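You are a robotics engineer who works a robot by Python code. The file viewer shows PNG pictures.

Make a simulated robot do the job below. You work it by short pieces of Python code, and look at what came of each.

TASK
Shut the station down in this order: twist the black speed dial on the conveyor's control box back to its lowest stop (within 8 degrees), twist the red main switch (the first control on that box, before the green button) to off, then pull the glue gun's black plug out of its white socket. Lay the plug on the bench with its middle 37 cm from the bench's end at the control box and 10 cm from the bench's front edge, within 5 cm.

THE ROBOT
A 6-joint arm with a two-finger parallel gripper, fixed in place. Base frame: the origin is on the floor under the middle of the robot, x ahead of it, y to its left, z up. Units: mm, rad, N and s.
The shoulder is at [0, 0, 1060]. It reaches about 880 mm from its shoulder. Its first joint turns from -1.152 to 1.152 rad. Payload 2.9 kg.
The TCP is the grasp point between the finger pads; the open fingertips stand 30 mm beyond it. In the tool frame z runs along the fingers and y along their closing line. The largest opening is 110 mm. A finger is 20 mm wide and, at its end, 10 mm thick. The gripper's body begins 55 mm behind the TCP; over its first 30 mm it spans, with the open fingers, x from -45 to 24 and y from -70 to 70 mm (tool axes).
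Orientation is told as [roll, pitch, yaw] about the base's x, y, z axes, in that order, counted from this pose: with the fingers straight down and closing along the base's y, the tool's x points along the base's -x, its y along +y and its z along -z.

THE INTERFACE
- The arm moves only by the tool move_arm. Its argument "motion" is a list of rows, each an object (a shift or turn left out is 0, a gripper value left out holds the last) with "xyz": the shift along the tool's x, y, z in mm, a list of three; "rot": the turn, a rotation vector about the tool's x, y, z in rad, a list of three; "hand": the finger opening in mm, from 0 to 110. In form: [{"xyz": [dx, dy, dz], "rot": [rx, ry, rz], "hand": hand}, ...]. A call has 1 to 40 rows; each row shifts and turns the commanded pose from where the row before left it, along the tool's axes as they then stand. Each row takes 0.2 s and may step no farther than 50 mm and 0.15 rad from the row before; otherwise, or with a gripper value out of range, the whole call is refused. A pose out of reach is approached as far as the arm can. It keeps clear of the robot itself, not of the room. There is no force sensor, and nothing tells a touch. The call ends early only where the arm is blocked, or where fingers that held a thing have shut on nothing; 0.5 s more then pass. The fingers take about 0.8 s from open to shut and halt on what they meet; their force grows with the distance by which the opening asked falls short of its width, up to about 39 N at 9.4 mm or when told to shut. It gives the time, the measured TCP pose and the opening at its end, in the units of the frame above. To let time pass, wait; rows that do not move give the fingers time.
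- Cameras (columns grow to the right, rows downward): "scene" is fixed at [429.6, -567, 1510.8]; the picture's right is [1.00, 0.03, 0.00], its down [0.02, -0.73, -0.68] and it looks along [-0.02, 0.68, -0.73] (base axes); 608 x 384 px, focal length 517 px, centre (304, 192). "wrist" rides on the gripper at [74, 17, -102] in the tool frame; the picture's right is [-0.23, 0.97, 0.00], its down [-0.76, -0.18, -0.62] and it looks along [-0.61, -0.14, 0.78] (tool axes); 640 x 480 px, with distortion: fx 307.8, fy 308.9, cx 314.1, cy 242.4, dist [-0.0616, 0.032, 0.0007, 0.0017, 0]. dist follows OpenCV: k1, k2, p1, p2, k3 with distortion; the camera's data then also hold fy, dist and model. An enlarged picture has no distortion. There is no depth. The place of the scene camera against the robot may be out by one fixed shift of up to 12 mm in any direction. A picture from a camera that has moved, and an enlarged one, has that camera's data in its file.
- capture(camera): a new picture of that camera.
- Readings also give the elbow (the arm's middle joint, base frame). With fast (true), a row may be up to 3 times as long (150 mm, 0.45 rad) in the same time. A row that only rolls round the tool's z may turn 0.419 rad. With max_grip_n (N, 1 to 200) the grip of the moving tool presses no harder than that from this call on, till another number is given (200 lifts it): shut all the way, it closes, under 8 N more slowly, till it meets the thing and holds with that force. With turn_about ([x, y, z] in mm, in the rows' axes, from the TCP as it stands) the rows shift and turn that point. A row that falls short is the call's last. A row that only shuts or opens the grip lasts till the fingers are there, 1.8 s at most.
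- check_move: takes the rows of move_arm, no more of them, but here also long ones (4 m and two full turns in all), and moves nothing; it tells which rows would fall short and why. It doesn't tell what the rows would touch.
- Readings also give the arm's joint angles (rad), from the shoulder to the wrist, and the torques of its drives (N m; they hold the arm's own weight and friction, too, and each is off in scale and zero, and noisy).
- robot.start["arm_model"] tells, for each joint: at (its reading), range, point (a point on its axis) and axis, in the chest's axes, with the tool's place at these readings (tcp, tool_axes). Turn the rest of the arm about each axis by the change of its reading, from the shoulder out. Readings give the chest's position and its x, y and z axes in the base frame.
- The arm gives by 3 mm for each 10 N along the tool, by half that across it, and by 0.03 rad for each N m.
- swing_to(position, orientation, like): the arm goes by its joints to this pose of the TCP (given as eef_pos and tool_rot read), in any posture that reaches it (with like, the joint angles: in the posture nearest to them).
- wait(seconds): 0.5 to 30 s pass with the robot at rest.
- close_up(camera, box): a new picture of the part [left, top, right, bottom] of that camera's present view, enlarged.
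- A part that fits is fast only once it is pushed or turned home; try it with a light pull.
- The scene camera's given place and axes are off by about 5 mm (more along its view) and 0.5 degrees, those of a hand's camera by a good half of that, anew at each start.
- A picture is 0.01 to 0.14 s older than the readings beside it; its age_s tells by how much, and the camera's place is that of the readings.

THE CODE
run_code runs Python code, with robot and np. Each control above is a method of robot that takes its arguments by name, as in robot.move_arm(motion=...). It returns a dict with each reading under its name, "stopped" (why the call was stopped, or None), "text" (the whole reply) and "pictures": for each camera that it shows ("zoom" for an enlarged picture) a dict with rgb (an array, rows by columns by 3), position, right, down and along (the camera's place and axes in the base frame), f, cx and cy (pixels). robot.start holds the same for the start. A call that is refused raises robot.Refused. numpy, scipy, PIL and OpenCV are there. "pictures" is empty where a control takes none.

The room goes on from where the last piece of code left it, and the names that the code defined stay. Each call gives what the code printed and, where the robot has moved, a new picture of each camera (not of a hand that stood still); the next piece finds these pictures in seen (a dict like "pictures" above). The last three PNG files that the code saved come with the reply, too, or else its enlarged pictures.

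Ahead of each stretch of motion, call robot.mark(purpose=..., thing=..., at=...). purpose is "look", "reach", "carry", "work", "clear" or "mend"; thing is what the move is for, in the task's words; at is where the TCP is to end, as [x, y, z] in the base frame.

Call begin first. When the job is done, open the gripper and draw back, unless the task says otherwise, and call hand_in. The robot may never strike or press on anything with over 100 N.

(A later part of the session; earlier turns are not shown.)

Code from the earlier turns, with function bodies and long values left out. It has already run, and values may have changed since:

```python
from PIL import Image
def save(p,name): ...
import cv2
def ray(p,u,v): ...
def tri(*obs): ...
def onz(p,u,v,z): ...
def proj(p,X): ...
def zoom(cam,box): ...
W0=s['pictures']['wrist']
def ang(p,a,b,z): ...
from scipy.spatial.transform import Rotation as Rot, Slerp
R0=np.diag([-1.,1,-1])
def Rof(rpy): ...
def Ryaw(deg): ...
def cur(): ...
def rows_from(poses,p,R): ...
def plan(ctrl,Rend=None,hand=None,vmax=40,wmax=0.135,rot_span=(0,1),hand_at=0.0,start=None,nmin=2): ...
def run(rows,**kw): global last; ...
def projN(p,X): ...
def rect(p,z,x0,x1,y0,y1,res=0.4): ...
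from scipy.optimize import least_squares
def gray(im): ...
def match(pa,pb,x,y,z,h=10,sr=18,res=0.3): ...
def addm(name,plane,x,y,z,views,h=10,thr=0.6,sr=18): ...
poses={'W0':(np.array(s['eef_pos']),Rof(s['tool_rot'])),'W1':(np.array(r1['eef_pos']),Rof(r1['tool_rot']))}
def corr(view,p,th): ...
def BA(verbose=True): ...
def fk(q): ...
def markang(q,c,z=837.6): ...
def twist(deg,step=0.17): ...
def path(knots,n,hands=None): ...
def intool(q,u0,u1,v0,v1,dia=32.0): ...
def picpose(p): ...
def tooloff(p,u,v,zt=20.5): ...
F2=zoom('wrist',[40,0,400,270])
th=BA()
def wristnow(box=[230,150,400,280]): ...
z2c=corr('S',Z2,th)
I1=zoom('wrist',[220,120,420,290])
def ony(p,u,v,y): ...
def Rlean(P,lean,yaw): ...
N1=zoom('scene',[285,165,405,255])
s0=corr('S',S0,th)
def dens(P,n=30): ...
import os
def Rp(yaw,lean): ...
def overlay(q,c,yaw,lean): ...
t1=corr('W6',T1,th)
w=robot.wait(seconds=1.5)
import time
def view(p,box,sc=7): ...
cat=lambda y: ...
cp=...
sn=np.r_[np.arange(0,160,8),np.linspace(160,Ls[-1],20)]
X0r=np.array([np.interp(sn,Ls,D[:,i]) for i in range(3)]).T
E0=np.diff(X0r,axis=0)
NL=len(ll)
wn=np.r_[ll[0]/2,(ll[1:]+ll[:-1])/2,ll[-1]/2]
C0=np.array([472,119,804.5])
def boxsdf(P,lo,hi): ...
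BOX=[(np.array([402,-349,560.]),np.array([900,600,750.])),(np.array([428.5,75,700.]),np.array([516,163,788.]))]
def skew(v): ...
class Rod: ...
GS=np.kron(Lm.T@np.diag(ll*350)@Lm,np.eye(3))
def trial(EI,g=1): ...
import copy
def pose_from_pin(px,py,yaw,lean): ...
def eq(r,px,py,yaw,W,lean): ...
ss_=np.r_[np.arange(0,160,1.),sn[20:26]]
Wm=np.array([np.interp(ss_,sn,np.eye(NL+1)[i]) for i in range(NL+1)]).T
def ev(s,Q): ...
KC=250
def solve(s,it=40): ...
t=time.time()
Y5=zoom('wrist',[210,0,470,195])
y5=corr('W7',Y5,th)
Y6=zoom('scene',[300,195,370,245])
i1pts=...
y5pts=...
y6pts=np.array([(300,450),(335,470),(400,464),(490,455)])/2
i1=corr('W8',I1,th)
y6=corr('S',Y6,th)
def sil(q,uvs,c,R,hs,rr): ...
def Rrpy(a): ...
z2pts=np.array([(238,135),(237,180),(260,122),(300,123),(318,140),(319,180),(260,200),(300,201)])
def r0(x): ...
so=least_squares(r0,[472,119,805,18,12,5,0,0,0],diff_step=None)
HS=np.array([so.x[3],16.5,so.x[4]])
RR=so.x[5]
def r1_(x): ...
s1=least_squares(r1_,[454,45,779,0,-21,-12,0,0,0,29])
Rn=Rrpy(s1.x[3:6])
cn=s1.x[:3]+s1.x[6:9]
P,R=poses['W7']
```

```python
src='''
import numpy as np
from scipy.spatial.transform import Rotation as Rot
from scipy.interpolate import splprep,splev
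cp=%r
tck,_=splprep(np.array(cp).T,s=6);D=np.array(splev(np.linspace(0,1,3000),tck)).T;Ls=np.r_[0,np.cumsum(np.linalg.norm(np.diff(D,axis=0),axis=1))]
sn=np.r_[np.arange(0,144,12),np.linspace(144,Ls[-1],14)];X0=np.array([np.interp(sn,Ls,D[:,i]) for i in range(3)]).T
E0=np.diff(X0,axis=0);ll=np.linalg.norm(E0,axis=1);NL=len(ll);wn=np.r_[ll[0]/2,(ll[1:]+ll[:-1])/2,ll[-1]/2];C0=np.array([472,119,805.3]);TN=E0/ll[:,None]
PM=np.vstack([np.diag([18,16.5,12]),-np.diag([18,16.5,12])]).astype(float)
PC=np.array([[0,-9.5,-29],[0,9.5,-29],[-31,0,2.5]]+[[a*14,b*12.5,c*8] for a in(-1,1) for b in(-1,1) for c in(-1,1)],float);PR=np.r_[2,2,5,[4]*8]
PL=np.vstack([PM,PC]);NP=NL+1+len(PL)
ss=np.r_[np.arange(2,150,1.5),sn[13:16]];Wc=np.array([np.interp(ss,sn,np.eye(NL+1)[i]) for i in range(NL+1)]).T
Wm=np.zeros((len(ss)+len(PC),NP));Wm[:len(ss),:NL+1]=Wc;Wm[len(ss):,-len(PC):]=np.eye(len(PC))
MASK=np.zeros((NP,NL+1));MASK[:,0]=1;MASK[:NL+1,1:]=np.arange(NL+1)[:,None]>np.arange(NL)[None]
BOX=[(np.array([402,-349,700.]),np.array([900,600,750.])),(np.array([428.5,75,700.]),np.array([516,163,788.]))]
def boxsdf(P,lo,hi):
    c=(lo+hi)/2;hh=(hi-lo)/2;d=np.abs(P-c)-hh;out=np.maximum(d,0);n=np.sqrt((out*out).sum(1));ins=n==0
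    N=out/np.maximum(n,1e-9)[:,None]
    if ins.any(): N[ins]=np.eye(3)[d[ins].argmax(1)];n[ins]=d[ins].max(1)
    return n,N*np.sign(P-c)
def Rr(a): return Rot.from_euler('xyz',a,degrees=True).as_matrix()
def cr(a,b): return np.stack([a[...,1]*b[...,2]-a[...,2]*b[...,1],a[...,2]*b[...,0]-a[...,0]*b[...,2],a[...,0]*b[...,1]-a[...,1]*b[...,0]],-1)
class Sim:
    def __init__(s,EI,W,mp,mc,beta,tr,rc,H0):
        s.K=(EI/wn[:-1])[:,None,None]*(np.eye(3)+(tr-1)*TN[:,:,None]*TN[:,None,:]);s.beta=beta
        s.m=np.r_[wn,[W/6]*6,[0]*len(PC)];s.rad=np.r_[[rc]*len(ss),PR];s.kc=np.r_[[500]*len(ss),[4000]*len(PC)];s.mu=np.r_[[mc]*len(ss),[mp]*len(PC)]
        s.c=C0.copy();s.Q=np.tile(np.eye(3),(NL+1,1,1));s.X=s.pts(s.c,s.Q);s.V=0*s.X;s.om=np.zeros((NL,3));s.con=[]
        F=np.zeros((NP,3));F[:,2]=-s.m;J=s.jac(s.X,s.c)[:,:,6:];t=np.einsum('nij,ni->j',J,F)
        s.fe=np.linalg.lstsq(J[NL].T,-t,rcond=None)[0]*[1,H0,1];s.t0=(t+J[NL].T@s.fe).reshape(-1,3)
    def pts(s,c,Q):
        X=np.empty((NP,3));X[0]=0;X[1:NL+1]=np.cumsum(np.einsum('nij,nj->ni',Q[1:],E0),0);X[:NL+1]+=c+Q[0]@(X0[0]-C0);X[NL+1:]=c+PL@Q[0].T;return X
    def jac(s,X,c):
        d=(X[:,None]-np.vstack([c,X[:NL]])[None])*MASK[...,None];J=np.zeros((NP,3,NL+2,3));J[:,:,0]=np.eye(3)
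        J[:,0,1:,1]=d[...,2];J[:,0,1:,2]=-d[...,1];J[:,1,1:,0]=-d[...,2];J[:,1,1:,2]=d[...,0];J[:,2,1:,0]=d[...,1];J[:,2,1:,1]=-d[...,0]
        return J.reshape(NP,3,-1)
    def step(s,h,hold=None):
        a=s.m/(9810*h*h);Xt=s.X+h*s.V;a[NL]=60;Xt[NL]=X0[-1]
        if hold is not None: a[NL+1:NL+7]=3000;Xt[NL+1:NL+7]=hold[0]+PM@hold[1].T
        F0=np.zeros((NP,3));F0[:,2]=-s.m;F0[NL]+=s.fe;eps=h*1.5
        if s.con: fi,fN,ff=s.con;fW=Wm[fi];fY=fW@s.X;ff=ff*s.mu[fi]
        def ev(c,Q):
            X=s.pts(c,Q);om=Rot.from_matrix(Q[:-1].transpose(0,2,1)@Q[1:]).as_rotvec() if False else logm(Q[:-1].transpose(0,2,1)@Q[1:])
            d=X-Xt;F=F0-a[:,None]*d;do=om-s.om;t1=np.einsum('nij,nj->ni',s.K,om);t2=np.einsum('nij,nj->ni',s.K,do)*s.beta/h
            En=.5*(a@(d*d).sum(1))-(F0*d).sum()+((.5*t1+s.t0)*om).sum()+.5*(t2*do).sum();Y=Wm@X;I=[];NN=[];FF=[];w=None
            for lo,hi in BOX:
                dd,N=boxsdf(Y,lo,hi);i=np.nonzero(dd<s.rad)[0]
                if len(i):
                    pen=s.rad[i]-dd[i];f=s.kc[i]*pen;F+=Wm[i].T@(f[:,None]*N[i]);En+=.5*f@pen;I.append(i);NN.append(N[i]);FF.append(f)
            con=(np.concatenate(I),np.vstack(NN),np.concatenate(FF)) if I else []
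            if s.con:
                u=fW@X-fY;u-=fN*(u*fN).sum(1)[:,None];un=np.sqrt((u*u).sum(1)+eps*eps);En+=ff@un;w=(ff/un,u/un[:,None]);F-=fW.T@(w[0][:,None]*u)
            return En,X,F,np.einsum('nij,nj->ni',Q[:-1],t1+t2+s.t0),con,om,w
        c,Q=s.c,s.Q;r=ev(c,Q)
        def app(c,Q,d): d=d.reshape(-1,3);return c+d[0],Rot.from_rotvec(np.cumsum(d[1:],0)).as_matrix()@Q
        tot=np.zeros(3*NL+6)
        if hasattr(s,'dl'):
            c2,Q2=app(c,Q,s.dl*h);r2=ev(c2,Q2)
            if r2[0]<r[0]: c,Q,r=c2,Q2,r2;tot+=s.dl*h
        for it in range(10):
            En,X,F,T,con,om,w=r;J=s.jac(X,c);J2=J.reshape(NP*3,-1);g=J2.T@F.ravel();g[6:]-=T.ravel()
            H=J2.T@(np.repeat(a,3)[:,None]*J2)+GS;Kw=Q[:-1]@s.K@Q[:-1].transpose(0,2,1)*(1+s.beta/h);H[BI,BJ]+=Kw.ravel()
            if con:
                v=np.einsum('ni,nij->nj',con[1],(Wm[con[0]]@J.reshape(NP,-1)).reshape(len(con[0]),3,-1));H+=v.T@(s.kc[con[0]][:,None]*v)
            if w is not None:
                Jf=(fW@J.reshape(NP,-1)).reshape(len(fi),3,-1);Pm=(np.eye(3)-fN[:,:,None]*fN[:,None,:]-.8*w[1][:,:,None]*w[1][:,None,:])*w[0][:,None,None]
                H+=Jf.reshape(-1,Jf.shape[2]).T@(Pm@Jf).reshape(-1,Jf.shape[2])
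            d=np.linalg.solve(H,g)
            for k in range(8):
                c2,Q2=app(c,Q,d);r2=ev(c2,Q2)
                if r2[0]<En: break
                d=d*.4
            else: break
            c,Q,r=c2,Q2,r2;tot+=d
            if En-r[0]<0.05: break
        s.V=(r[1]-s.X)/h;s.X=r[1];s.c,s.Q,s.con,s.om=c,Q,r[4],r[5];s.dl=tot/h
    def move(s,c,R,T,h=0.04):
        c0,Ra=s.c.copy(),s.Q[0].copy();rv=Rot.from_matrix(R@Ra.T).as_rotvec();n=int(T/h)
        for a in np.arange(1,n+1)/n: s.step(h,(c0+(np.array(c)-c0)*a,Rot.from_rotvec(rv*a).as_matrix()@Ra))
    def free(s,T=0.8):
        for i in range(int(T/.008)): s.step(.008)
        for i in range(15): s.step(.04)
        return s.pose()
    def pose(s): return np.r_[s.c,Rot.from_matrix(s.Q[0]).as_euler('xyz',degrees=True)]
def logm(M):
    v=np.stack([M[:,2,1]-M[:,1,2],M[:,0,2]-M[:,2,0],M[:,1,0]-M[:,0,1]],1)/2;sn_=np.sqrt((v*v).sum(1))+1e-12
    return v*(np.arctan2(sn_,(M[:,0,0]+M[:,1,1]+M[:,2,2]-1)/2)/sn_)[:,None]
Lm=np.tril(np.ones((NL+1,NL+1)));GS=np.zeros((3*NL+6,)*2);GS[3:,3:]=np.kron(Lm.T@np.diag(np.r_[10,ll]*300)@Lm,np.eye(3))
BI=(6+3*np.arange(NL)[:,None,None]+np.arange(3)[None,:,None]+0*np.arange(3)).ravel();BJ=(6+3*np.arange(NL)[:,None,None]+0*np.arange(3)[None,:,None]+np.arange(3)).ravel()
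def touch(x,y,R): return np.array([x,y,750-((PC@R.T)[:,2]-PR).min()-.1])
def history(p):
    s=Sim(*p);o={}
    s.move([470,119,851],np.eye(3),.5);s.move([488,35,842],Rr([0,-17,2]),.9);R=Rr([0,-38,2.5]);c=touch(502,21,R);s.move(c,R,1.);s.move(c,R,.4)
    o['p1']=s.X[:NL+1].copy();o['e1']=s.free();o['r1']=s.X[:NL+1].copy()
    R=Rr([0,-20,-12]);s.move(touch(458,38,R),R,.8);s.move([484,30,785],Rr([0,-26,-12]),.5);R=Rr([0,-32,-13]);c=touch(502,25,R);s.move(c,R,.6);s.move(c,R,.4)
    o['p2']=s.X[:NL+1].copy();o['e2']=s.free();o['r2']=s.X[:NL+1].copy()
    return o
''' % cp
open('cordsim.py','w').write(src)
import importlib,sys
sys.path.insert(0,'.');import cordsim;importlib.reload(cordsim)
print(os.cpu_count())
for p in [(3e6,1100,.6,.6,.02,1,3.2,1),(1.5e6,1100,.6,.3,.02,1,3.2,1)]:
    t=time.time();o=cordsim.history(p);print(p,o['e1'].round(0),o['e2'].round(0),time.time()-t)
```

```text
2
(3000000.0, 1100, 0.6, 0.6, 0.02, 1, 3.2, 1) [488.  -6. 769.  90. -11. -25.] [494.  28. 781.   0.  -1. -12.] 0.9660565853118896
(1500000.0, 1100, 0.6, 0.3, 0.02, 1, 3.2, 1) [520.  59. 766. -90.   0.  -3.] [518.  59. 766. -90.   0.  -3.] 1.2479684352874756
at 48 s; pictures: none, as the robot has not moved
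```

```python
def px(L,ox,oy): return (np.array(L,float)-[ox,oy])/6+[268,150]
OBS={'p1':px([(1225,497),(1180,510),(1130,500),(1080,470),(1040,420),(1012,378),(985,335),(978,295)],840,0),
'p2':px([(815,1018),(760,1015),(700,990),(640,950),(590,895),(545,845),(510,805),(485,770),(487,620)],420,540),
'r1':px([(245,957),(200,960),(160,952),(122,928),(128,895),(128,850),(133,820)],0,540),
'r2':px([(1075,942),(1030,946),(990,940),(952,922),(960,895),(957,850),(955,780),(955,660)],840,540)}
T1_=np.array([457.6,39,778.7,-2,-20,-14]);T2_=np.array([453.5,46,779,-12,-25,-13.5]);SG=np.array([6,6,3,10,6,6])
def score(o):
    sh=[]
    for k,v in OBS.items():
        uv=projN(s0,dens(o[k],12));sh.append(np.sqrt((np.linalg.norm(v[:,None]-uv[None],axis=2).min(1)**2).mean()))
    e=[np.linalg.norm((o['e1']-T1_)/SG),np.linalg.norm((o['e2']-T2_)/SG)]
    return sum(sh)/2+sum(e),np.round(sh,1)
lo=np.log([6e5,300,.1,.1,.003,.4,2.5,.5]);hi=np.log([3e7,5000,1.1,1.1,.06,1.3,5,1.3])
rng=np.random.default_rng(0);RES=[]
t=time.time()
while time.time()-t<50:
    p=np.exp(rng.uniform(lo,hi));o=cordsim.history(p);RES.append((*score(o),p,o))
def top(n=10):
    RES.sort(key=lambda r:r[0]);print(len(RES))
    for r in RES[:n]: print(round(r[0],1),r[1],['%.3g'%v for v in r[2]],r[3]['e1'].round(0),r[3]['e2'].round(0))
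top()
```

```text
47
23.2 [1.8 2.8 6.9 2.6] ['2.66e+06', '1.01e+03', '0.323', '1.04', '0.0306', '0.576', '3.01', '1.14'] [504.  26. 781.   0.   5. -15.] [484.  28. 781.   0.  -4. -16.]
23.5 [1.9 3.  6.8 2.1] ['1.93e+06', '1.99e+03', '0.161', '0.957', '0.00896', '0.453', '3.87', '1.21'] [506.  21. 781.  -0.   0. -19.] [488.  28. 781.   0.  -7. -17.]
23.7 [1.9 3.1 3.7 3.8] ['1.07e+06', '4.63e+03', '0.845', '0.718', '0.0126', '0.526', '4.36', '1.21'] [503.  23. 775.   0. -35.  -6.] [501.  26. 775.  -0. -35. -15.]
23.7 [1.8 3.5 4.  3.5] ['1.23e+06', '4.51e+03', '0.682', '0.317', '0.0343', '0.814', '3.94', '1.2'] [503.  24. 775.   0. -35. -10.] [501.  26. 775.  -0. -35. -17.]
24.2 [2.1 4.2 3.8 3.3] ['9.7e+05', '4.15e+03', '0.516', '0.721', '0.044', '0.796', '2.57', '0.987'] [502.  23. 775.  -0. -37.  -4.] [500.  26. 775.  -1. -37. -15.]
24.7 [2.2 4.5 5.2 2.5] ['9.41e+05', '2.33e+03', '0.924', '1.02', '0.00314', '1.11', '4.94', '1.25'] [505.  29. 776.  -1. -34. -23.] [502.  27. 777.  -1. -31. -20.]
25.7 [2.3 5.5 5.  2.6] ['1.03e+06', '2.17e+03', '0.716', '1.05', '0.0376', '0.659', '4.93', '1.27'] [508.  26. 778.  -0. -24. -21.] [504.  27. 778.  -1. -26. -21.]
26.5 [ 0.9  2.5 11.1  6.4] ['2.48e+06', '759', '0.961', '0.161', '0.0139', '0.411', '2.8', '1.16'] [507.  28. 781.   0.  -1. -22.] [487.  35. 781.   0.  -7. -22.]
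26.6 [1.1 5.6 5.9 4.2] ['1.83e+07', '1.13e+03', '0.892', '0.628', '0.0466', '0.465', '2.63', '0.535'] [499.  22. 782.  21.  11.  -2.] [485.  26. 782.  22.   1.  -4.]
30.7 [1.2 3.6 7.5 4. ] ['5.56e+06', '3.06e+03', '0.358', '0.703', '0.0595', '0.605', '2.81', '0.727'] [493.  -3. 768.  88.  -7. -18.] [496.  29. 781.   1.   4. -10.]
at 48 s; pictures: none, as the robot has not moved
```

```python
lo=np.log([8e5,400,.02,.02,.003,.3,2.5,.4]);hi=np.log([3e7,6000,1.1,1.1,.15,1.3,5,1.3])
t=time.time()
while time.time()-t<100:
    p=np.exp(rng.uniform(lo,np.log([1e7,6000,.5,.7,.15,.9,5,1.3])));o=cordsim.history(p);RES.append((*score(o),p,o))
top(12)
```

```text
113
23.2 [1.8 2.8 6.9 2.6] ['2.66e+06', '1.01e+03', '0.323', '1.04', '0.0306', '0.576', '3.01', '1.14'] [504.  26. 781.   0.   5. -15.] [484.  28. 781.   0.  -4. -16.]
23.5 [1.9 3.  6.8 2.1] ['1.93e+06', '1.99e+03', '0.161', '0.957', '0.00896', '0.453', '3.87', '1.21'] [506.  21. 781.  -0.   0. -19.] [488.  28. 781.   0.  -7. -17.]
23.7 [1.9 3.1 3.7 3.8] ['1.07e+06', '4.63e+03', '0.845', '0.718', '0.0126', '0.526', '4.36', '1.21'] [503.  23. 775.   0. -35.  -6.] [501.  26. 775.  -0. -35. -15.]
23.7 [1.8 3.5 4.  3.5] ['1.23e+06', '4.51e+03', '0.682', '0.317', '0.0343', '0.814', '3.94', '1.2'] [503.  24. 775.   0. -35. -10.] [501.  26. 775.  -0. -35. -17.]
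24.2 [2.1 4.2 3.8 3.3] ['9.7e+05', '4.15e+03', '0.516', '0.721', '0.044', '0.796', '2.57', '0.987'] [502.  23. 775.  -0. -37.  -4.] [500.  26. 775.  -1. -37. -15.]
24.7 [2.2 4.5 5.2 2.5] ['9.41e+05', '2.33e+03', '0.924', '1.02', '0.00314', '1.11', '4.94', '1.25'] [505.  29. 776.  -1. -34. -23.] [502.  27. 777.  -1. -31. -20.]
25.7 [2.3 5.5 5.  2.6] ['1.03e+06', '2.17e+03', '0.716', '1.05', '0.0376', '0.659', '4.93', '1.27'] [508.  26. 778.  -0. -24. -21.] [504.  27. 778.  -1. -26. -21.]
26.5 [ 0.9  2.5 11.1  6.4] ['2.48e+06', '759', '0.961', '0.161', '0.0139', '0.411', '2.8', '1.16'] [507.  28. 781.   0.  -1. -22.] [487.  35. 781.   0.  -7. -22.]
26.6 [1.1 5.6 5.9 4.2] ['1.83e+07', '1.13e+03', '0.892', '0.628', '0.0466', '0.465', '2.63', '0.535'] [499.  22. 782.  21.  11.  -2.] [485.  26. 782.  22.   1.  -4.]
26.9 [1.6 2.8 6.8 6.3] ['1.24e+06', '1.96e+03', '0.437', '0.255', '0.139', '0.564', '4.94', '1.07'] [508.  26. 779.   0. -19. -21.] [504.  27. 779.  -0. -22. -26.]
30.7 [3.6 5.3 9.  8.3] ['8.73e+05', '5.79e+03', '0.278', '0.031', '0.0828', '0.398', '2.97', '0.994'] [501.  32. 774.  -1. -38. -30.] [500.  32. 774.  -1. -38. -31.]
30.7 [1.2 3.6 7.5 4. ] ['5.56e+06', '3.06e+03', '0.358', '0.703', '0.0595', '0.605', '2.81', '0.727'] [493.  -3. 768.  88.  -7. -18.] [496.  29. 781.   1.   4. -10.]
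at 48 s; pictures: none, as the robot has not moved
```

```python
for r in [r for r in RES if r[2][2]<.12 and r[2][3]<.3][:14]: print(round(r[0],1),r[1],['%.3g'%v for v in r[2]],r[3]['e1'].round(0),r[3]['e2'].round(0))
src2=src.replace("for c in(-1,1)],float);PR=np.r_[2,2,5,[4]*8]","for c in(-1,1)],float);PR=np.r_[2,2,5,[4]*20]").replace("for a in(-1,1) for b","for a in(-1,-.5,0,.5,1) for b")
src2=src2.replace("""for lo,hi in BOX:
                dd,N=boxsdf(Y,lo,hi);i=np.nonzero(dd<s.rad)[0]""","""for lo,hi,*fr in BOX+s.fing:
                if fr: dd,N=boxsdf((Y-fr[0])@fr[1],lo,hi);N=N@fr[1].T
                else: dd,N=boxsdf(Y,lo,hi)
                i=np.nonzero(dd<s.rad)[0]""").replace("s.beta=beta","s.beta=beta;s.fing=[]")
src2=src2.replace("""def free(s,T=0.8):
        for i in range(int(T/.008)): s.step(.008)
""","""def free(s,op=54,T=0.8):
        c,R=s.c.copy(),s.Q[0].copy()
        for i in range(int(T/.008)):
            g=min(op/2,16.6+i*.008*30);s.fing=[(np.array([-10,g,-7]),np.array([10,g+12,50]),c,R),(np.array([-10,-g-12,-7]),np.array([10,-g,50]),c,R)];s.step(.008)
        s.fing=[]
""").replace("o['e2']=s.free()","o['e2']=s.free(40)")
open('cordsim.py','w').write(src2);importlib.reload(cordsim)
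RES=[];t=time.time()
while time.time()-t<150:
    p=np.exp(rng.uniform(np.log([6e5,400,.04,.04,.003,.3,2.5,.3]),np.log([1e7,5000,.7,.7,.15,.9,5,1.3])));o=cordsim.history(p);RES.append((*score(o),p,o))
top(12)
```

```text
42.0 [ 4.   8.5 12.3 11.8] ['3.91e+06', '4.52e+03', '0.0346', '0.0341', '0.00483', '0.326', '3.62', '0.486'] [461.  50. 766.  89.  -1. -37.] [463.  49. 766.  89.  -1. -35.]
49.7 [ 1.   2.1 22.4 17.9] ['5.42e+06', '3.95e+03', '0.031', '0.285', '0.0189', '0.429', '4.16', '1.08'] [446.  51. 770.  -1.  51. -45.] [436.  52. 770.  -1.  51. -46.]
57.1 [ 1.2  3.6 26.5 24.4] ['7.5e+06', '4.36e+03', '0.117', '0.246', '0.0175', '0.724', '4.46', '0.985'] [498.  32. 770.  -1.  51. -28.] [492.  32. 770.  -1.  51. -31.]
427.9 [  4.5  38.5 132.8  66.3] ['1.11e+06', '1.08e+03', '0.0682', '0.0475', '0.00949', '0.476', '4.87', '0.687'] [ 495. 1293.  199.  110.   44.   68.] [522.  56. 766.  90.  -0. -94.]
476.1 [  6.4  40.3 132.9  99.1] ['1.69e+06', '1.9e+03', '0.0317', '0.021', '0.0164', '0.693', '3.83', '0.586'] [ 462. 1334.  174.   52.   45.   84.] [ 538.  247.  766.   90.   -0. -100.]
655.6 [ 3.4  9.9 94.6 95.6] ['8.82e+06', '434', '0.0247', '0.0221', '0.0406', '0.382', '3.73', '1.02'] [ 559. 1115.  140.  113.    3.   88.] [ 6.160e+02  1.098e+03  1.540e+02  1.160e+02 -1.000e+00  7.100e+01]
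667.6 [  2.4   5.2 142.6 132.2] ['8.13e+05', '656', '0.0775', '0.0768', '0.00478', '0.48', '3.85', '0.624'] [ 557. 1242.  271.  -60.   35.   96.] [ 575. 1218.  260. -130.   55.   80.]
667.9 [  1.2   2.8 120.5 115. ] ['7.25e+06', '641', '0.11', '0.104', '0.0343', '1.17', '3.81', '1'] [ 5.62e+02  1.22e+03  2.12e+02  1.10e+02 -1.00e+00  8.60e+01] [ 597. 1200.  201.  109.    2.   82.]
672.1 [  7.6   5.2 102.9 111.2] ['9.68e+05', '410', '0.0513', '0.0831', '0.134', '0.324', '4.3', '0.701'] [ 551. 1134.  139.  135.   49.   49.] [ 558. 1193.  183.   45.   26.   66.]
675.6 [  5.9   6.4  12.7 139.5] ['1.99e+06', '1.91e+03', '0.109', '0.0707', '0.0363', '0.63', '3.68', '0.631'] [ 323.  467. -102.   69.   76. -102.] [ 481. 1368.  219.  125.   38.   82.]
675.6 [ 5.4  8.7 22.1 93.8] ['5.87e+06', '2.07e+03', '0.0371', '0.0304', '0.0217', '0.735', '2.91', '0.437'] [ 275.  443.  -92. -111.   81. -156.] [ 403. 1227.   68.   49.   63.  118.]
675.8 [ 4.2  8.6 19.1  7.2] ['2.8e+06', '3.93e+03', '0.0202', '0.213', '0.0604', '0.43', '4.53', '0.4'] [ 279.  367. -174.   60.   70. -105.] [ 343.  806. -135.   86.   83.  130.]
680.5 [  3.9   4.2  22.9 136.3] ['3.38e+06', '2.34e+03', '0.0359', '0.106', '0.145', '0.305', '3.23', '0.593'] [ 268.  407. -102.   81.   71.  -94.] [ 507. 1362.  194.   84.   41.   90.]
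680.7 [  5.2   6.3  20.3 132. ] ['3.87e+06', '1.99e+03', '0.0598', '0.0588', '0.0254', '0.588', '3.82', '0.628'] [277. 533. -99.  47.  80. -82.] [ 491. 1348.  194.  123.   32.   88.]
Traceback (most recent call last):
  File "code52", line 17, in <module>
    open('cordsim.py','w').write(src2);importlib.reload(cordsim)
                                       ~~~~~~~~~~~~~~~~^^^^^^^^^
ImportError: module cordsim not in sys.modules
at 48 s; pictures: none, as the robot has not moved
```

```python
import types
def load(sr):
    m=types.ModuleType('cs');exec(sr,m.__dict__);return m
cordsim=load(src2)
RES=[];t=time.time()
while time.time()-t<110:
    p=np.exp(rng.uniform(np.log([4e5,400,.08,.08,.003,.3,2.5,.3]),np.log([1e7,5000,.7,.8,.15,.9,5,1.3])));o=cordsim.history(p);RES.append((*score(o),p,o))
top(12)
```

```text
58
24.1 [ 1.3  4.2  9.1 11.7] ['8.02e+06', '900', '0.498', '0.733', '0.0516', '0.4', '3.52', '0.945'] [444.  33. 778.  27. -30. -19.] [428.  42. 775.  30. -40. -22.]
24.7 [1.  2.  6.  5.1] ['4.36e+06', '1.53e+03', '0.473', '0.294', '0.00485', '0.607', '2.82', '1'] [503.  21. 781.   0.   7. -14.] [492.  30. 781.   0.   1. -15.]
28.7 [1.4 3.2 6.2 5.3] ['2.53e+06', '2.83e+03', '0.509', '0.581', '0.0587', '0.44', '3.74', '0.988'] [515.  23. 781.   0.  -6. -14.] [509.  24. 780.  -0.  -8. -16.]
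30.2 [4.  6.1 7.  7.8] ['9.4e+05', '4.32e+03', '0.102', '0.47', '0.00325', '0.389', '4.57', '0.501'] [503.  21. 776.   2. -34.  -2.] [501.  26. 775.  -0. -35. -18.]
30.3 [3.3 6.6 6.6 8.1] ['4.17e+05', '3.24e+03', '0.235', '0.218', '0.0316', '0.763', '3.06', '0.444'] [502.  21. 774.   0. -38.   1.] [501.  26. 775.   0. -36. -15.]
31.3 [4.5 3.1 9.8 9.2] ['1.39e+06', '3.13e+03', '0.146', '0.407', '0.0253', '0.487', '3.94', '0.306'] [508.  25. 778.   0. -27. -22.] [503.  26. 778.   0. -25. -24.]
32.2 [3.  4.7 9.7 9.4] ['1.16e+06', '962', '0.641', '0.117', '0.00424', '0.419', '3.9', '0.445'] [509.  26. 778.   0. -24. -24.] [506.  27. 779.   0. -19. -26.]
32.4 [ 4.4  6.9  7.4 10.2] ['8.18e+05', '2.36e+03', '0.471', '0.141', '0.0867', '0.365', '3.49', '0.364'] [502.  21. 775.   1. -37.   1.] [502.  25. 776.   0. -32. -14.]
32.4 [ 1.9  1.8  5.9 12.7] ['7.46e+06', '845', '0.203', '0.295', '0.012', '0.495', '3.79', '0.313'] [493.  15. 771.  77. -14.  -5.] [411.  63. 773.  27. -46. -36.]
33.0 [ 3.6 10.2  6.9 10.3] ['4.56e+05', '643', '0.0974', '0.172', '0.0436', '0.574', '3.96', '0.584'] [501.  22. 777.   0. -37.   2.] [501.  25. 777.   0. -32. -13.]
33.9 [ 4.4  7.4 10.3  9.9] ['1.17e+06', '2.13e+03', '0.274', '0.159', '0.0187', '0.449', '2.95', '0.341'] [507.  27. 777.   1. -30. -23.] [502.  27. 777.   0. -31. -24.]
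33.9 [ 4.5  6.  10.2  8.9] ['1.22e+06', '1.66e+03', '0.665', '0.486', '0.0197', '0.372', '3.01', '0.319'] [508.  20. 779.  17. -27. -31.] [505.  26. 778.   0. -26. -23.]
at 48 s; pictures: none, as the robot has not moved
```

```python
lo=np.log([1.5e6,150,.1,.1,.002,.3,2.5,.3]);hi=np.log([6e7,6000,1.1,1.1,.15,1.1,5,1.6])
def evolve(T,sig,k=6,prand=.2):
    t=time.time()
    while time.time()-t<T:
        RES.sort(key=lambda r:r[0])
        if rng.random()<prand:
            x=rng.uniform(lo,hi);x[1]=x[0]-np.log(rng.uniform(5000,14000));x[2:4]=np.log(rng.uniform(.3,1,2));x[7]=np.log(rng.uniform(.9,1.5))
        else:
            x=np.log(RES[int(rng.random()**2*k)][2])+rng.normal(size=8)*sig*np.array([1,1,1,1,2,.7,.6,.6]);x[:2]+=rng.normal()*sig
        p=np.exp(np.clip(x,lo,hi));o=cordsim.history(p);RES.append((*score(o),p,o))
evolve(110,.25,1,.5);top(8)
```

```text
158
21.4 [1.1 3.  5.5 3. ] ['4.52e+06', '718', '0.726', '0.662', '0.0952', '0.518', '2.8', '1.14'] [500.  26. 781.   0.   7. -11.] [480.  32. 781.   0.  -3. -15.]
22.4 [ 1.1  5.1  7.9 10.5] ['9.85e+06', '1.25e+03', '0.362', '0.677', '0.0964', '0.436', '3.7', '0.779'] [447.  24. 778.  32. -28. -14.] [438.  36. 777.  29. -34. -16.]
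24.0 [1.7 5.6 4.  3.7] ['1.12e+07', '977', '0.825', '0.571', '0.07', '1.06', '2.73', '0.935'] [494.  23. 782.  15.   7.  -5.] [485.  26. 782.  16.   1.  -7.]
24.1 [1.4 4.3 5.5 4.3] ['7.8e+06', '688', '0.764', '0.963', '0.0625', '0.524', '2.67', '0.964'] [493.  20. 782.  20.   6.  -8.] [481.  24. 782.  20.  -2. -10.]
24.1 [ 1.3  4.2  9.1 11.7] ['8.02e+06', '900', '0.498', '0.733', '0.0516', '0.4', '3.52', '0.945'] [444.  33. 778.  27. -30. -19.] [428.  42. 775.  30. -40. -22.]
24.4 [ 2.7  6.   8.6 14.7] ['1.55e+07', '1.65e+03', '0.379', '0.323', '0.0769', '0.867', '3.47', '1.11'] [456.  39. 780.  11. -21. -14.] [425.  49. 774.  25. -43. -20.]
24.4 [ 1.4  4.3  6.9 10.3] ['7.22e+06', '931', '0.508', '0.792', '0.05', '0.387', '3.81', '1.07'] [497.  25. 780.   0.  13. -12.] [446.  37. 779.  21. -28. -22.]
24.7 [1.  2.  6.  5.1] ['4.36e+06', '1.53e+03', '0.473', '0.294', '0.00485', '0.607', '2.82', '1'] [503.  21. 781.   0.   7. -14.] [492.  30. 781.   0.   1. -15.]
at 48 s; pictures: none, as the robot has not moved
```

```python
evolve(110,.2,6,.1);top(10)
```

```text
282
16.0 [1.1 4.6 8.4 9.3] ['1.09e+07', '582', '1.1', '0.661', '0.117', '0.526', '2.5', '1.6'] [460.  41. 780.   3. -16. -21.] [460.  43. 780.   4. -16. -20.]
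16.3 [1.2 4.4 8.7 9.8] ['8.8e+06', '545', '1.1', '0.68', '0.15', '0.58', '2.76', '1.6'] [454.  44. 780.   4. -21. -23.] [453.  48. 779.   5. -22. -23.]
17.2 [1.2 5.1 8.6 9.9] ['9.17e+06', '511', '1.06', '0.809', '0.131', '0.657', '3.55', '1.6'] [453.  46. 780.   5. -21. -23.] [450.  50. 779.   7. -24. -23.]
20.3 [1.2 3.2 9.  9.5] ['4.92e+06', '554', '1.1', '0.596', '0.15', '0.642', '2.5', '1.49'] [445.  48. 778.   9. -28. -29.] [439.  50. 778.  14. -31. -32.]
20.6 [1.2 3.4 5.2 8.2] ['5.57e+06', '545', '1.1', '0.714', '0.0528', '0.66', '2.5', '1.31'] [496.  25. 781.   0.   8. -13.] [453.  40. 780.  13. -23. -24.]
21.1 [1.2 3.3 5.4 4.1] ['5.28e+06', '610', '1.1', '0.589', '0.0788', '0.554', '2.64', '1.39'] [498.  25. 781.  -0.   7. -13.] [476.  34. 781.   0.  -5. -18.]
21.4 [1.1 3.  5.5 3. ] ['4.52e+06', '718', '0.726', '0.662', '0.0952', '0.518', '2.8', '1.14'] [500.  26. 781.   0.   7. -11.] [480.  32. 781.   0.  -3. -15.]
21.4 [1.1 3.2 5.7 9.3] ['5.11e+06', '518', '1.1', '0.688', '0.15', '0.561', '2.5', '1.4'] [493.  26. 781.  -0.   6. -15.] [444.  45. 779.  14. -29. -29.]
21.5 [1.2 4.  5.4 8.8] ['6.87e+06', '582', '1.06', '0.683', '0.0549', '0.601', '3.01', '1.22'] [496.  26. 781.   0.  10. -11.] [455.  37. 780.  15. -22. -20.]
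21.6 [1.5 2.7 4.1 9.6] ['3.2e+06', '453', '0.779', '0.911', '0.0987', '0.62', '2.8', '1.17'] [467.  35. 781.   4. -13. -22.] [420.  46. 774.  37. -41. -48.]
at 48 s; pictures: none, as the robot has not moved
```

```python
ENS=[r for r in RES if all(420<r[3][k][0]<472 and 770<r[3][k][2]<785 for k in('e1','e2'))];print(len(ENS))
ENS=ENS[:8]
cs_=cordsim
def prep(p):
    s_=cs_.Sim(*p);R=cs_.Rr([0,-23,-13]);s_.move([462,110,830],cs_.Rr([0,-5,0]),.4);s_.move([456,42,825],R,.6);s_.move(cs_.touch(454,42,R),R,.6);return s_
def tryplace(s_,x,y,a,lift=8,over=0,op=44):
    s_=copy.deepcopy(s_);R=cs_.Rr(a);c=cs_.touch(x,y,R);s_.move(c+[over,0,lift],R,.8);s_.move(c,R,.4);s_.move(c,R,.3);return s_.free(op,.6).round(0)
PRE=[prep(r[2]) for r in ENS]
for nm,args in [('A505',(505,21,[0,3,-13])),('A512',(512,21,[0,10,-12])),('A500roll',(502,21,[12,8,-10])),('B478',(478,21,[0,-4,-13])),('B468',(468,19,[0,-12,-15])),('S48',(502,25,[48,-15,0])),('S88',(502,21,[85,-5,-15]))]:
    print(nm)
    for s_ in PRE: print('   ',tryplace(s_,*args,op=44 if nm[0]!='S' else 100))
```

```text
35
A505
    [460.  42. 780.   3. -16. -21.]
    [454.  46. 780.   4. -21. -23.]
    [451.  48. 780.   6. -22. -23.]
    [482.  30. 781.  -0.  -0. -21.]
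    [477.  18. 782.  23.  -6. -14.]
    [487.  18. 782.  17.   5.  -9.]
    [468.  35. 781.   3. -12. -17.]
    [489.  21. 782.  12.   6. -10.]
A512
    [500.  26. 780.  -0.  17. -14.]
    [497.  27. 780.  -1.  14. -16.]
    [469.  40. 781.   0.  -4. -21.]
    [508.  22. 780.  -0.  11. -16.]
    [498.  11. 782.  27.   3.  -9.]
    [503.  25. 779.   1.  19.  -8.]
    [505.  24. 780.   0.  14. -12.]
    [504.  25. 780.   1.  17.  -9.]
A500roll
    [470.  41. 781.   0.  -6. -20.]
    [456.  48. 780.   4. -19. -23.]
    [455.  49. 780.   4. -19. -23.]
    [462.  44. 780.   1. -15. -24.]
    [493.  18. 782.  22.   2. -10.]
    [462.  14. 778.  43. -18. -12.]
    [499.  28. 780.   0.  11. -12.]
    [497.  27. 781.   4.  12.  -8.]
B478
    [456.  31. 780.   8. -21. -21.]
    [451.  34. 780.   8. -23. -23.]
    [450.  35. 780.   9. -23. -23.]
    [428.  41. 776.  26. -38. -38.]
    [452.  22. 780.  24. -24. -23.]
    [434.  27. 776.  32. -36. -20.]
    [424.  38. 774.  32. -42. -34.]
    [434.  29. 776.  30. -36. -23.]
B468
    [458.  21. 780.   9. -19. -20.]
    [453.  24. 780.  10. -22. -22.]
    [452.  25. 780.  10. -22. -22.]
    [434.  30. 777.  23. -35. -35.]
    [453.  15. 780.  24. -23. -24.]
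    [437.  23. 776.  32. -34. -20.]
    [425.  30. 774.  34. -41. -34.]
    [443.  22. 778.  27. -30. -22.]
S48
    [463.  53. 780.   2. -14. -19.]
    [460.  54. 780.   3. -16. -20.]
    [458.  54. 780.   4. -17. -21.]
    [463.  54. 780.   3. -15. -21.]
    [497.  38. 782.  21.   3.  -1.]
    [492.  16. 770.  71.  -7.  -2.]
    [449.  54. 779.  18. -27. -21.]
    [494.  31. 781.  35.   1.   0.]
S88
    [501.  57. 780.   1.  16.  -7.]
    [501.  56. 780.   1.  14.  -7.]
    [499.  55. 780.   1.  15.  -8.]
    [509.  56. 781.   2.  10.  -4.]
    [510.  51. 782.  14.  11.  -4.]
    [497.  27. 770.  71.  -7.  -5.]
    [509.  52. 782.  13.  11.  -4.]
    [496.  26. 770.  71.  -7.  -6.]
at 48 s; pictures: none, as the robot has not moved
```

```python
t=time.time()
for x,y,pit,yaw in [(512,21,16,-12),(512,21,24,-12),(520,21,14,-12),(520,21,20,-12),(520,21,28,-12),(530,21,16,-12),(530,21,24,-12),(520,12,20,-14),(520,30,20,-8),(520,21,50,-12)]:
    out=np.array([tryplace(s_,x,y,[0,pit,yaw],over=3) for s_ in PRE])
    print((x,y,pit,yaw),'err',np.hypot(out[:,0]-502,out[:,1]-21).round(0),'x',out[:,0],'pitch',out[:,4],'roll',out[:,3])
print(time.time()-t)
```

```text
(512, 21, 16, -12) err [ 6.  7.  5.  8. 10.  5.  6.  5.] x [506. 507. 504. 508. 501. 506. 508. 506.] pitch [20. 19. 19. 13.  5. 21. 16. 19.] roll [-2. -6. -3. -8. 26.  1.  0.  0.]
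(512, 21, 24, -12) err [ 9. 10.  9.  9.  8.  7.  4.  7.] x [509. 509. 509. 505. 498. 509. 505. 509.] pitch [23. 22. 23. 13.  6. 24. 15. 21.] roll [ -8. -12.  -9. -14.  21.   1.   0.   0.]
(520, 21, 14, -12) err [13. 16. 13. 23. 11. 10. 13. 11.] x [514. 516. 513. 522. 508. 511. 515. 512.] pitch [23. 23. 23. 17.  6. 23. 18. 21.] roll [ -6. -10.  -7. -22.  25.   1.   0.   0.]
(520, 21, 20, -12) err [17. 20. 17. 19. 12. 12. 15. 13.] x [518. 520. 517. 519. 510. 514. 517. 515.] pitch [26. 25. 25. 17.  8. 25. 19. 23.] roll [-10. -15. -11. -17.  22.   1.  -0.   0.]
(520, 21, 28, -12) err [17. 17. 18. 17. 10. 15. 17. 15.] x [519. 519. 519. 519. 512. 517. 519. 517.] pitch [30. 30. 28. 27. 15. 28. 28. 25.] roll [ -0.  -1. -11.  -0.   6.   0.   0.   0.]
(530, 21, 16, -12) err [24. 26. 25. 28. 23. 20. 24. 20.] x [525. 527. 525. 530. 525. 521. 526. 522.] pitch [28. 26. 27. 18. 19. 27. 21. 25.] roll [ -9. -11. -11.  -8.   0.   1.  -0.   0.]
(530, 21, 24, -12) err [26. 26. 26. 27. 24. 25. 27. 26.] x [528. 528. 528. 529. 515. 527. 529. 528.] pitch [28. 27. 28. 24.  3. 30. 25. 27.] roll [-0. -0. -0. -0. 43.  1.  0.  1.]
(520, 12, 20, -14) err [16. 18. 15. 20. 28. 13. 17. 14.] x [518. 520. 517. 522. 502. 514. 517. 515.] pitch [26. 26. 26. 19. -2. 26. 20. 23.] roll [-11. -16. -11. -28.  46.   1.  -0.   0.]
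(520, 30, 20, -8) err [21. 23. 21. 20. 11. 17. 18. 17.] x [518. 519. 517. 516. 513. 515. 517. 516.] pitch [25. 24. 24. 15. 11. 25. 19. 22.] roll [ -9. -11.  -9.  -9.  16.   1.  -0.   0.]
(520, 21, 50, -12) err [12. 13. 12. 30.  8. 14.  6. 10.] x [511. 511. 511. 484. 509. 516. 508. 512.] pitch [36. 34. 37. 11. 25. 43. 31. 37.] roll [-14. -18. -15. -16.  10.   0.   0.   0.]
30.960576057434082
at 48 s; pictures: none, as the robot has not moved
```

```python
P8,R8=poses['W8']
for uv in [(870,245),(1000,240),(1058,378),(1135,385),(1210,550)]:
    o,d=ray(i1,uv[0]/2,uv[1]/2);o=R8.T@(o-P8);d=R8.T@d;print(uv,(o+d*(10-o[0])/d[0]).round(1)-[0,25.2,0])
w7=dict(y5);w7.update({k:W0[k] for k in ('f','fy','cx','cy','dist')})
print('hole (true 472,110.3)',onz(w7,553.5,120,791),'plate corner (514,78)',onz(w7,440,203,790))
P7,R7=poses['W7']
def fpts(op):
    out=[]
    for sgn in(-1,1):
        for z in list(np.linspace(30,9,8))+list(np.linspace(8.9,-30,9)):
            t=11.2 if z>=9 else 16.6+(9-z)*.06
            for x in np.linspace(-10,10,7): out+=[(x,sgn*op/2,z),(x*.9,sgn*(op/2+t),min(z,27))]
    out+=[(24,y,-55) for y in np.linspace(-70,70,15)]
    return np.array(out)
def clear(P,R,op):
    X=P+fpts(op)@R.T;e=np.abs((X-cn)@Rn)-(HS-3);dp=np.linalg.norm(np.maximum(e,0),axis=1)+np.minimum(e.max(1),0)-3
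    ds=np.minimum(boxsdf(X,np.array([428,72.8,700.]),np.array([517,163,786.]))[0],boxsdf(X,np.array([430,75.8,700.]),np.array([515,161,791.5]))[0])
    return dp.min(),ds.min()
best=[]
for gx,gz in [(3,0),(6,1),(8,2),(10,3)]:
  for dep in (25,27):
    b=[]
    for roll in(0,5,10):
      for lean in(25,32):
        for yaw in(-13,-8):
          R=Rrpy([roll,-lean,yaw])@R0
          for op in(37,40,43):
            for dy in np.arange(-2,2.1,.5):
                P=cn+Rn@[gx,0,gz]-R@[0,-dy,dep];a,b_=clear(P,R,op);b.append((round(min(a,b_),1),round(a,1),round(b_,1),roll,lean,yaw,op,dy,P.round(1)))
    b.sort(key=lambda x:-x[0]);print(gx,gz,dep,b[0],[x for x in b if x[6]==40 and x[4]==32][0])
```

```text
(870, 245) [10.   0.6 28.6]
(1000, 240) [10.  10.2 24.6]
(1058, 378) [10.  10.1  2.2]
(1135, 385) [10.  14.5 -0.6]
(1210, 550) [ 10.   14.2 -20. ]
hole (true 472,110.3) [479.3 112.  791. ] plate corner (514,78) [520.8  78.  790. ]
3 0 25 (np.float64(-1.7), np.float64(-1.7), np.float64(-1.7), 10, 25, -13, 37, np.float64(-2.0), array([444.1,  41.7, 803.2])) (np.float64(-2.8), np.float64(-1.5), np.float64(-2.8), 5, 32, -8, 40, np.float64(-2.0), array([442. ,  43.2, 802.2]))
3 0 27 (np.float64(-1.7), np.float64(-1.7), np.float64(-1.7), 5, 25, -13, 37, np.float64(-2.0), array([443.6,  43.8, 805.4])) (np.float64(-2.6), np.float64(-2.0), np.float64(-2.6), 10, 32, -8, 40, np.float64(-2.0), array([440.9,  40.8, 803.5]))
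6 1 25 (np.float64(-1.5), np.float64(-1.5), np.float64(-1.3), 5, 25, -13, 37, np.float64(-2.0), array([446.7,  43.5, 805.8])) (np.float64(-2.4), np.float64(-1.3), np.float64(-2.4), 5, 32, -8, 40, np.float64(-2.0), array([444.3,  42.9, 804.3]))
6 1 27 (np.float64(-1.4), np.float64(-1.4), np.float64(-1.2), 10, 25, -13, 37, np.float64(-2.0), array([445.5,  41.2, 807.1])) (np.float64(-2.3), np.float64(-1.4), np.float64(-2.3), 10, 32, -8, 40, np.float64(-2.0), array([443.2,  40.5, 805.6]))
8 2 25 (np.float64(-1.2), np.float64(-1.1), np.float64(-1.2), 0, 25, -13, 37, np.float64(-2.0), array([448.5,  45.5, 807.7])) (np.float64(-2.3), np.float64(-0.7), np.float64(-2.3), 0, 32, -8, 40, np.float64(-2.0), array([445.9,  44.9, 806.3]))
8 2 27 (np.float64(-0.1), np.float64(-0.1), np.float64(-0.1), 10, 25, -13, 37, np.float64(-0.5), array([447.2,  42.5, 809.1])) (np.float64(-1.1), np.float64(0.2), np.float64(-1.1), 10, 32, -8, 40, np.float64(0.0), array([444.7,  42.4, 807.6]))
10 3 25 (np.float64(-0.1), np.float64(1.0), np.float64(-0.1), 10, 25, -13, 40, np.float64(-1.5), array([449.3,  41.6, 808.9])) (np.float64(-1.1), np.float64(0.6), np.float64(-1.1), 10, 32, -13, 40, np.float64(-0.5), array([446.9,  43.1, 807.6]))
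10 3 27 (np.float64(0.3), np.float64(0.3), np.float64(0.5), 10, 25, -13, 40, np.float64(-2.0), array([448.4,  40.9, 810.6])) (np.float64(0.3), np.float64(0.3), np.float64(0.3), 10, 32, -13, 40, np.float64(-2.0), array([445.6,  41.6, 809.1]))
at 48 s; pictures: none, as the robot has not moved
```

```python
Y7=zoom('wrist',[360,0,640,210]);Y8=zoom('wrist',[0,0,320,240])
Image.fromarray(((Y7['rgb']/255.)**0.7*255).astype('uint8')).resize((1280,960),Image.BICUBIC).save('y7.png')
y7=corr('W7',Y7,th);y8=corr('W7',Y8,th);m1=corr('S',N1,th);f2=corr('W3',F2,th)
print('cam',y7['position'].round(1))
for x,y in [(450,-10),(455,-20),(430,-10),(470,-5),(440,5)]:
    sc,X=match(f2,y8,x,y,750,8,8,0.2);print(x,y,round(sc,2),(X[:2]-[x,y]).round(1))
def lines(q,sc=2):
    im=cv2.resize(((q['rgb']/255.)**0.7*255).astype('uint8'),None,fx=sc,fy=sc,interpolation=cv2.INTER_CUBIC)
    for a,b in [((430,75,750),(515,75,750)),((430,75,783),(515,75,783)),((432,78,790),(513,78,790)),((430,80,790),(430,160,790)),((470,110.3,791),(474,110.3,791)),((472,108.3,791),(472,112.3,791))]:
        A,B=projN(q,np.array([a,b],float))*sc;cv2.line(im,tuple(A.astype(int).tolist()),tuple(B.astype(int).tolist()),(255,0,0),1,cv2.LINE_AA)
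    return im
Image.fromarray(lines(y7)).save('y7.png');Image.fromarray(lines(t1)).save('t1.png')
```

```text
cam [382.4  68.3 845.3]
450 -10 1.0 [-8.  8.]
455 -20 1.0 [-8.  8.]
430 -10 1.0 [-8.  8.]
470 -5 1.0 [-8.  8.]
440 5 1.0 [-8.  8.]
at 48 s; pictures: y7.png, t1.png
```

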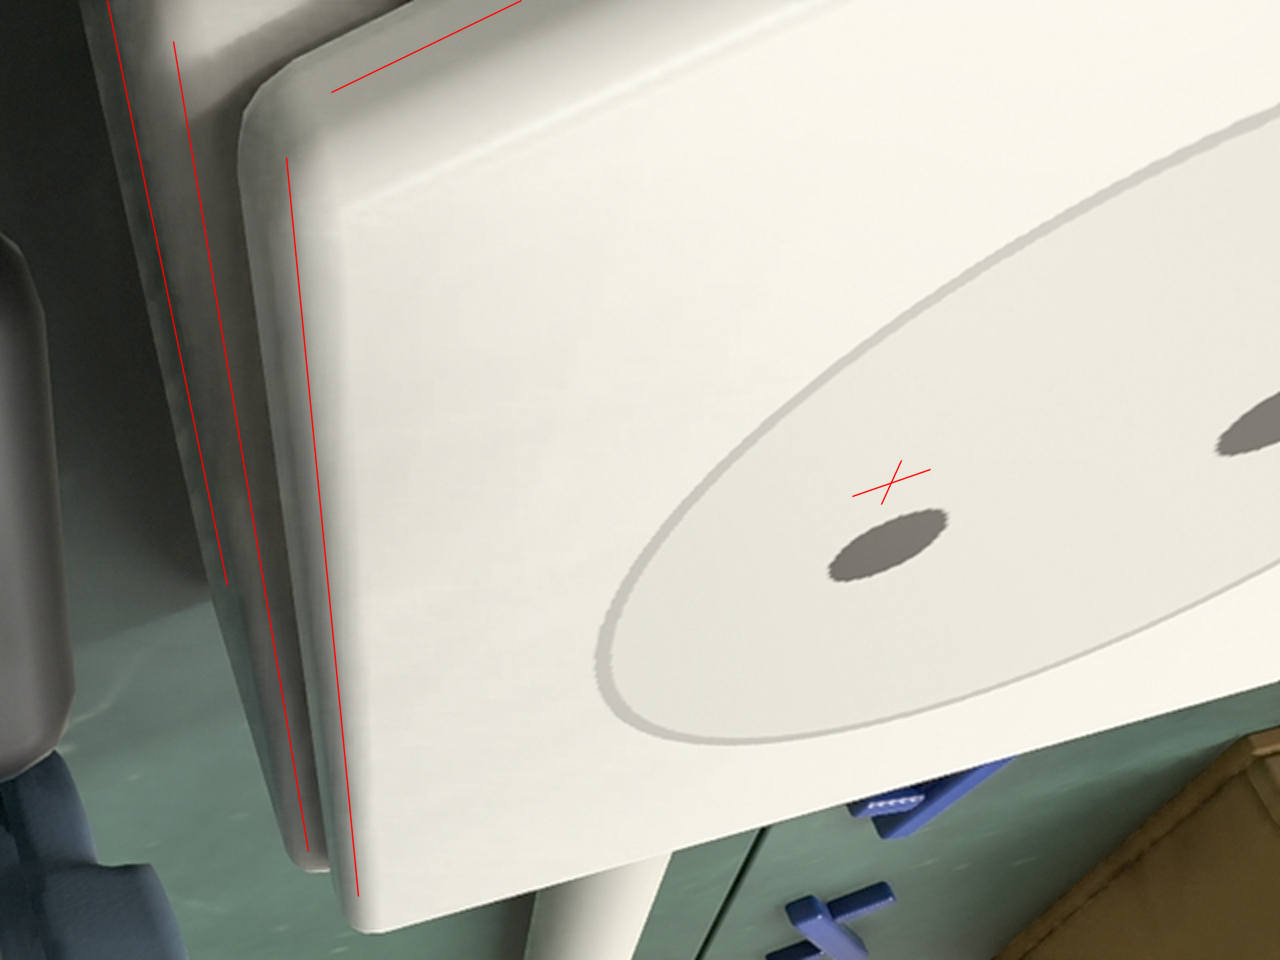

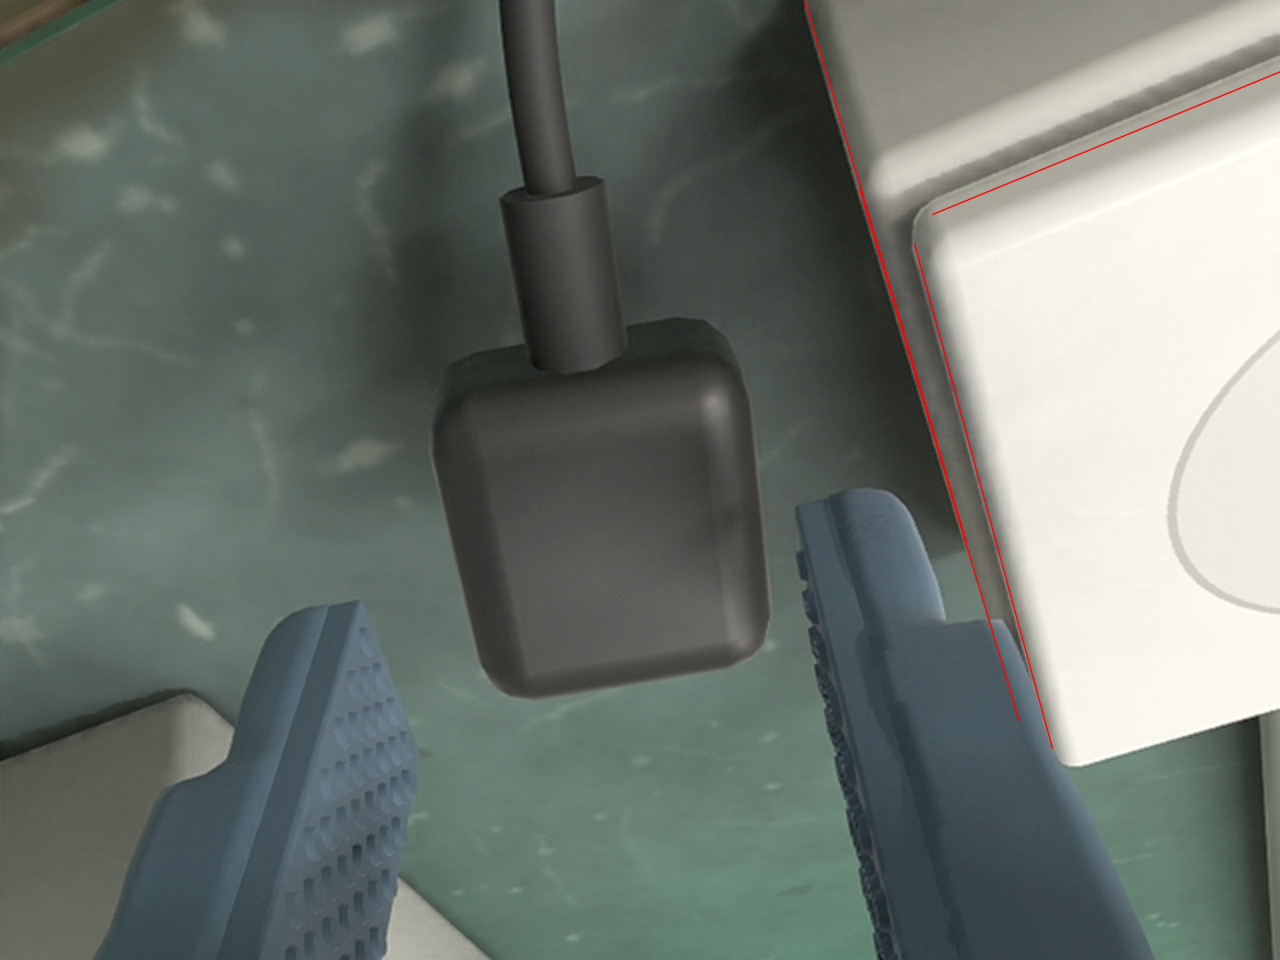

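```python
from functools import lru_cache
@lru_cache(None)
def fpts(op):
    out=[]
    for sgn in(-1,1):
        for z in list(np.linspace(30,3,14))+list(np.linspace(2.9,-30,9)):
            t=10.4 if z>=3 else 14.8
            for x in np.linspace(-10,10,7): out+=[(x,sgn*op/2,z),(x*.9,sgn*(op/2+t),min(z,28))]
    out+=[(24,y,-55) for y in np.linspace(-70,70,15)]
    return np.array(out)
def clear(P,R,op):
    X=P+fpts(op)@R.T;e=np.abs((X-cn)@Rn)-(HS-3);dp=np.linalg.norm(np.maximum(e,0),axis=1)+np.minimum(e.max(1),0)-3
    ds=np.minimum(boxsdf(X,np.array([428,72.8,700.]),np.array([517,163,787.]))[0],boxsdf(X,np.array([430,75.8,700.]),np.array([515,161,794]))[0])
    return dp.min(),ds.min()
for gx,gz in [(3,0),(6,1),(8,2),(10,3)]:
  for dep in (23,25,27):
    b=[]
    for roll in(-4,0,4,8):
      for lean in(25,32):
        for yaw in(-13,-8,-4):
          R=Rrpy([roll,-lean,yaw])@R0
          for op in(36,39.5,43):
            for dy in np.arange(-2.5,2.1,.5):
                P=cn+Rn@[gx,0,gz]-R@[0,-dy,dep];a,b_=clear(P,R,op);b.append((float(round(min(a,b_),1)),float(round(a,1)),float(round(b_,1)),roll,lean,yaw,op,float(dy),P.round(1).tolist()))
    b.sort(key=lambda x:-x[0]);print(gx,gz,dep,b[0],[x for x in b if x[6]==39.5 and x[4]==32][0])
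print(w['grip_width'],w['eef_pos'],w['tool_rot'])
```

```text
3 0 23 (-1.5, -1.2, -1.5, 4, 25, -13, 36, -1.0, [445.5, 45.1, 801.9]) (-1.6, -1.4, -1.6, 8, 32, -13, 39.5, -2.5, [442.7, 42.6, 800.2])
3 0 25 (-1.5, -1.2, -1.5, 4, 25, -13, 36, -1.0, [444.7, 45.2, 803.7]) (-1.6, -1.4, -1.6, 8, 32, -13, 39.5, -2.5, [441.6, 42.6, 801.9])
3 0 27 (-1.5, -1.2, -1.5, 4, 25, -13, 36, -1.0, [443.8, 45.3, 805.6]) (-1.6, -1.4, -1.6, 8, 32, -13, 39.5, -2.5, [440.5, 42.6, 803.6])
6 1 23 (-1.2, -1.2, -0.9, 0, 25, -13, 36, -1.5, [448.0, 45.9, 804.2]) (-1.3, -1.3, -1.3, 8, 32, -13, 39.5, -2.5, [445.0, 42.3, 802.4])
6 1 25 (-1.1, -1.1, -1.1, 8, 25, -13, 36, -1.0, [446.7, 43.2, 805.7]) (-1.3, -1.3, -1.3, 8, 32, -13, 39.5, -2.5, [443.9, 42.3, 804.0])
6 1 27 (-1.1, -1.1, -1.1, 4, 25, -13, 36, -1.0, [446.1, 44.9, 807.7]) (-1.2, -1.2, -1.2, 8, 32, -13, 39.5, -2.5, [442.8, 42.2, 805.7])
8 2 23 (-0.9, -0.7, -0.9, -4, 25, -13, 36, -1.5, [449.8, 47.3, 806.0]) (-1.2, -0.7, -1.2, 4, 32, -13, 39.5, -2.5, [446.6, 43.8, 804.4])
8 2 25 (-0.9, -0.7, -0.9, -4, 25, -13, 36, -1.5, [449.0, 47.7, 807.8]) (-1.2, -0.7, -1.2, 4, 32, -13, 39.5, -2.5, [445.5, 43.9, 806.1])
8 2 27 (-0.9, -0.7, -0.9, -4, 25, -13, 36, -1.5, [448.2, 48.0, 809.6]) (-1.1, -0.9, -1.1, 8, 32, -13, 39.5, -2.5, [444.2, 42.1, 807.5])
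10 3 23 (-0.8, -0.7, -0.8, -4, 25, -13, 36, -1.5, [451.2, 47.2, 807.7]) (-1.0, -0.4, -1.0, 4, 32, -13, 39.5, -2.5, [448.0, 43.6, 806.1])
10 3 25 (-0.8, -0.7, -0.8, -4, 25, -13, 36, -1.5, [450.4, 47.5, 809.5]) (-1.0, -0.4, -1.0, 4, 32, -13, 39.5, -2.5, [446.9, 43.7, 807.8])
10 3 27 (-0.8, -0.7, -0.8, -4, 25, -13, 36, -1.5, [449.6, 47.9, 811.3]) (-1.0, -0.4, -1.0, 4, 32, -13, 39.5, -2.5, [445.9, 43.8, 809.5])
40.2 [488.6, 28.6, 796.6] [0.014, -0.562, -0.225]
at 48 s; pictures: none, as the robot has not moved
```

```python
Rg2=Rrpy([3,-32,-13])@R0
for dy in np.arange(0,-6,-.25):
    Pg2=cn+Rn@[12.5,0,1]-Rg2@[0,-dy,24]
    if clear(Pg2,Rg2,40.2)[1]>=0.8: break
print(dy,Pg2.round(1),clear(Pg2,Rg2,40.2))
for d in (4,8,12,16,20,24): print(d,np.round(clear(Pg2+[d,0,0],Rg2,40.2),1))
Ppre=Pg2+[21,-0.8,0]
print([np.round(clear(P7+(Ppre-P7)*a,Rg2,40.2),1) for a in (0,.3,.6,.8,1)])
rv=Rot.from_matrix(R7.T@Rg2).as_rotvec()
rows=rows_from([(P7+(Ppre-P7)*a,R7@Rot.from_rotvec(rv*a).as_matrix(),None) for a in (.3,.7,.92,1)],P7,R7)
assert min(clear(Ppre,Rg2,40.2))>1
robot.mark(purpose='mend',thing="glue gun's black plug",at=Pg2.round(1).tolist())
r21=run(rows)
AA=zoom('wrist',[220,70,460,250]);poses['W9']=picpose(AA);aa=corr('W9',AA,th);print(poses['W9'][0],aa['position'])
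Image.fromarray(lines(aa)).save('aa.png');AB=zoom('scene',[300,185,370,240]);save(AB,'ab.png')
```

```text
-3.75 [450.2  41.7 806.2] (np.float64(-1.7573018077905584), np.float64(0.8021787225249213))
4 [-1.   0.8]
8 [-0.1  0.8]
12 [0.7 0.8]
16 [1.6 0.8]
20 [3.4 0.8]
24 [6.1 0.8]
[array([15.1, 11.8]), array([11. ,  9.5]), array([7. , 5.9]), array([4.7, 4.4]), array([3.5, 1.6])]
4 rows {'time_s': 49.4, 'eef_pos': [469.6, 43.0, 805.8], 'tool_rot': [0.046, -0.555, -0.226], 'grip_width': 40.2, 'joint torques': [0.41, -13.38, 0.38, -1.35, 0.25, -0.59, 0.0], 'stopped': None}
[470.60038306  43.33243188 805.33240282] [362.04780399  82.097209   854.85952605]
at 49 s; pictures: scene, wrist, aa.png, ab.png
```

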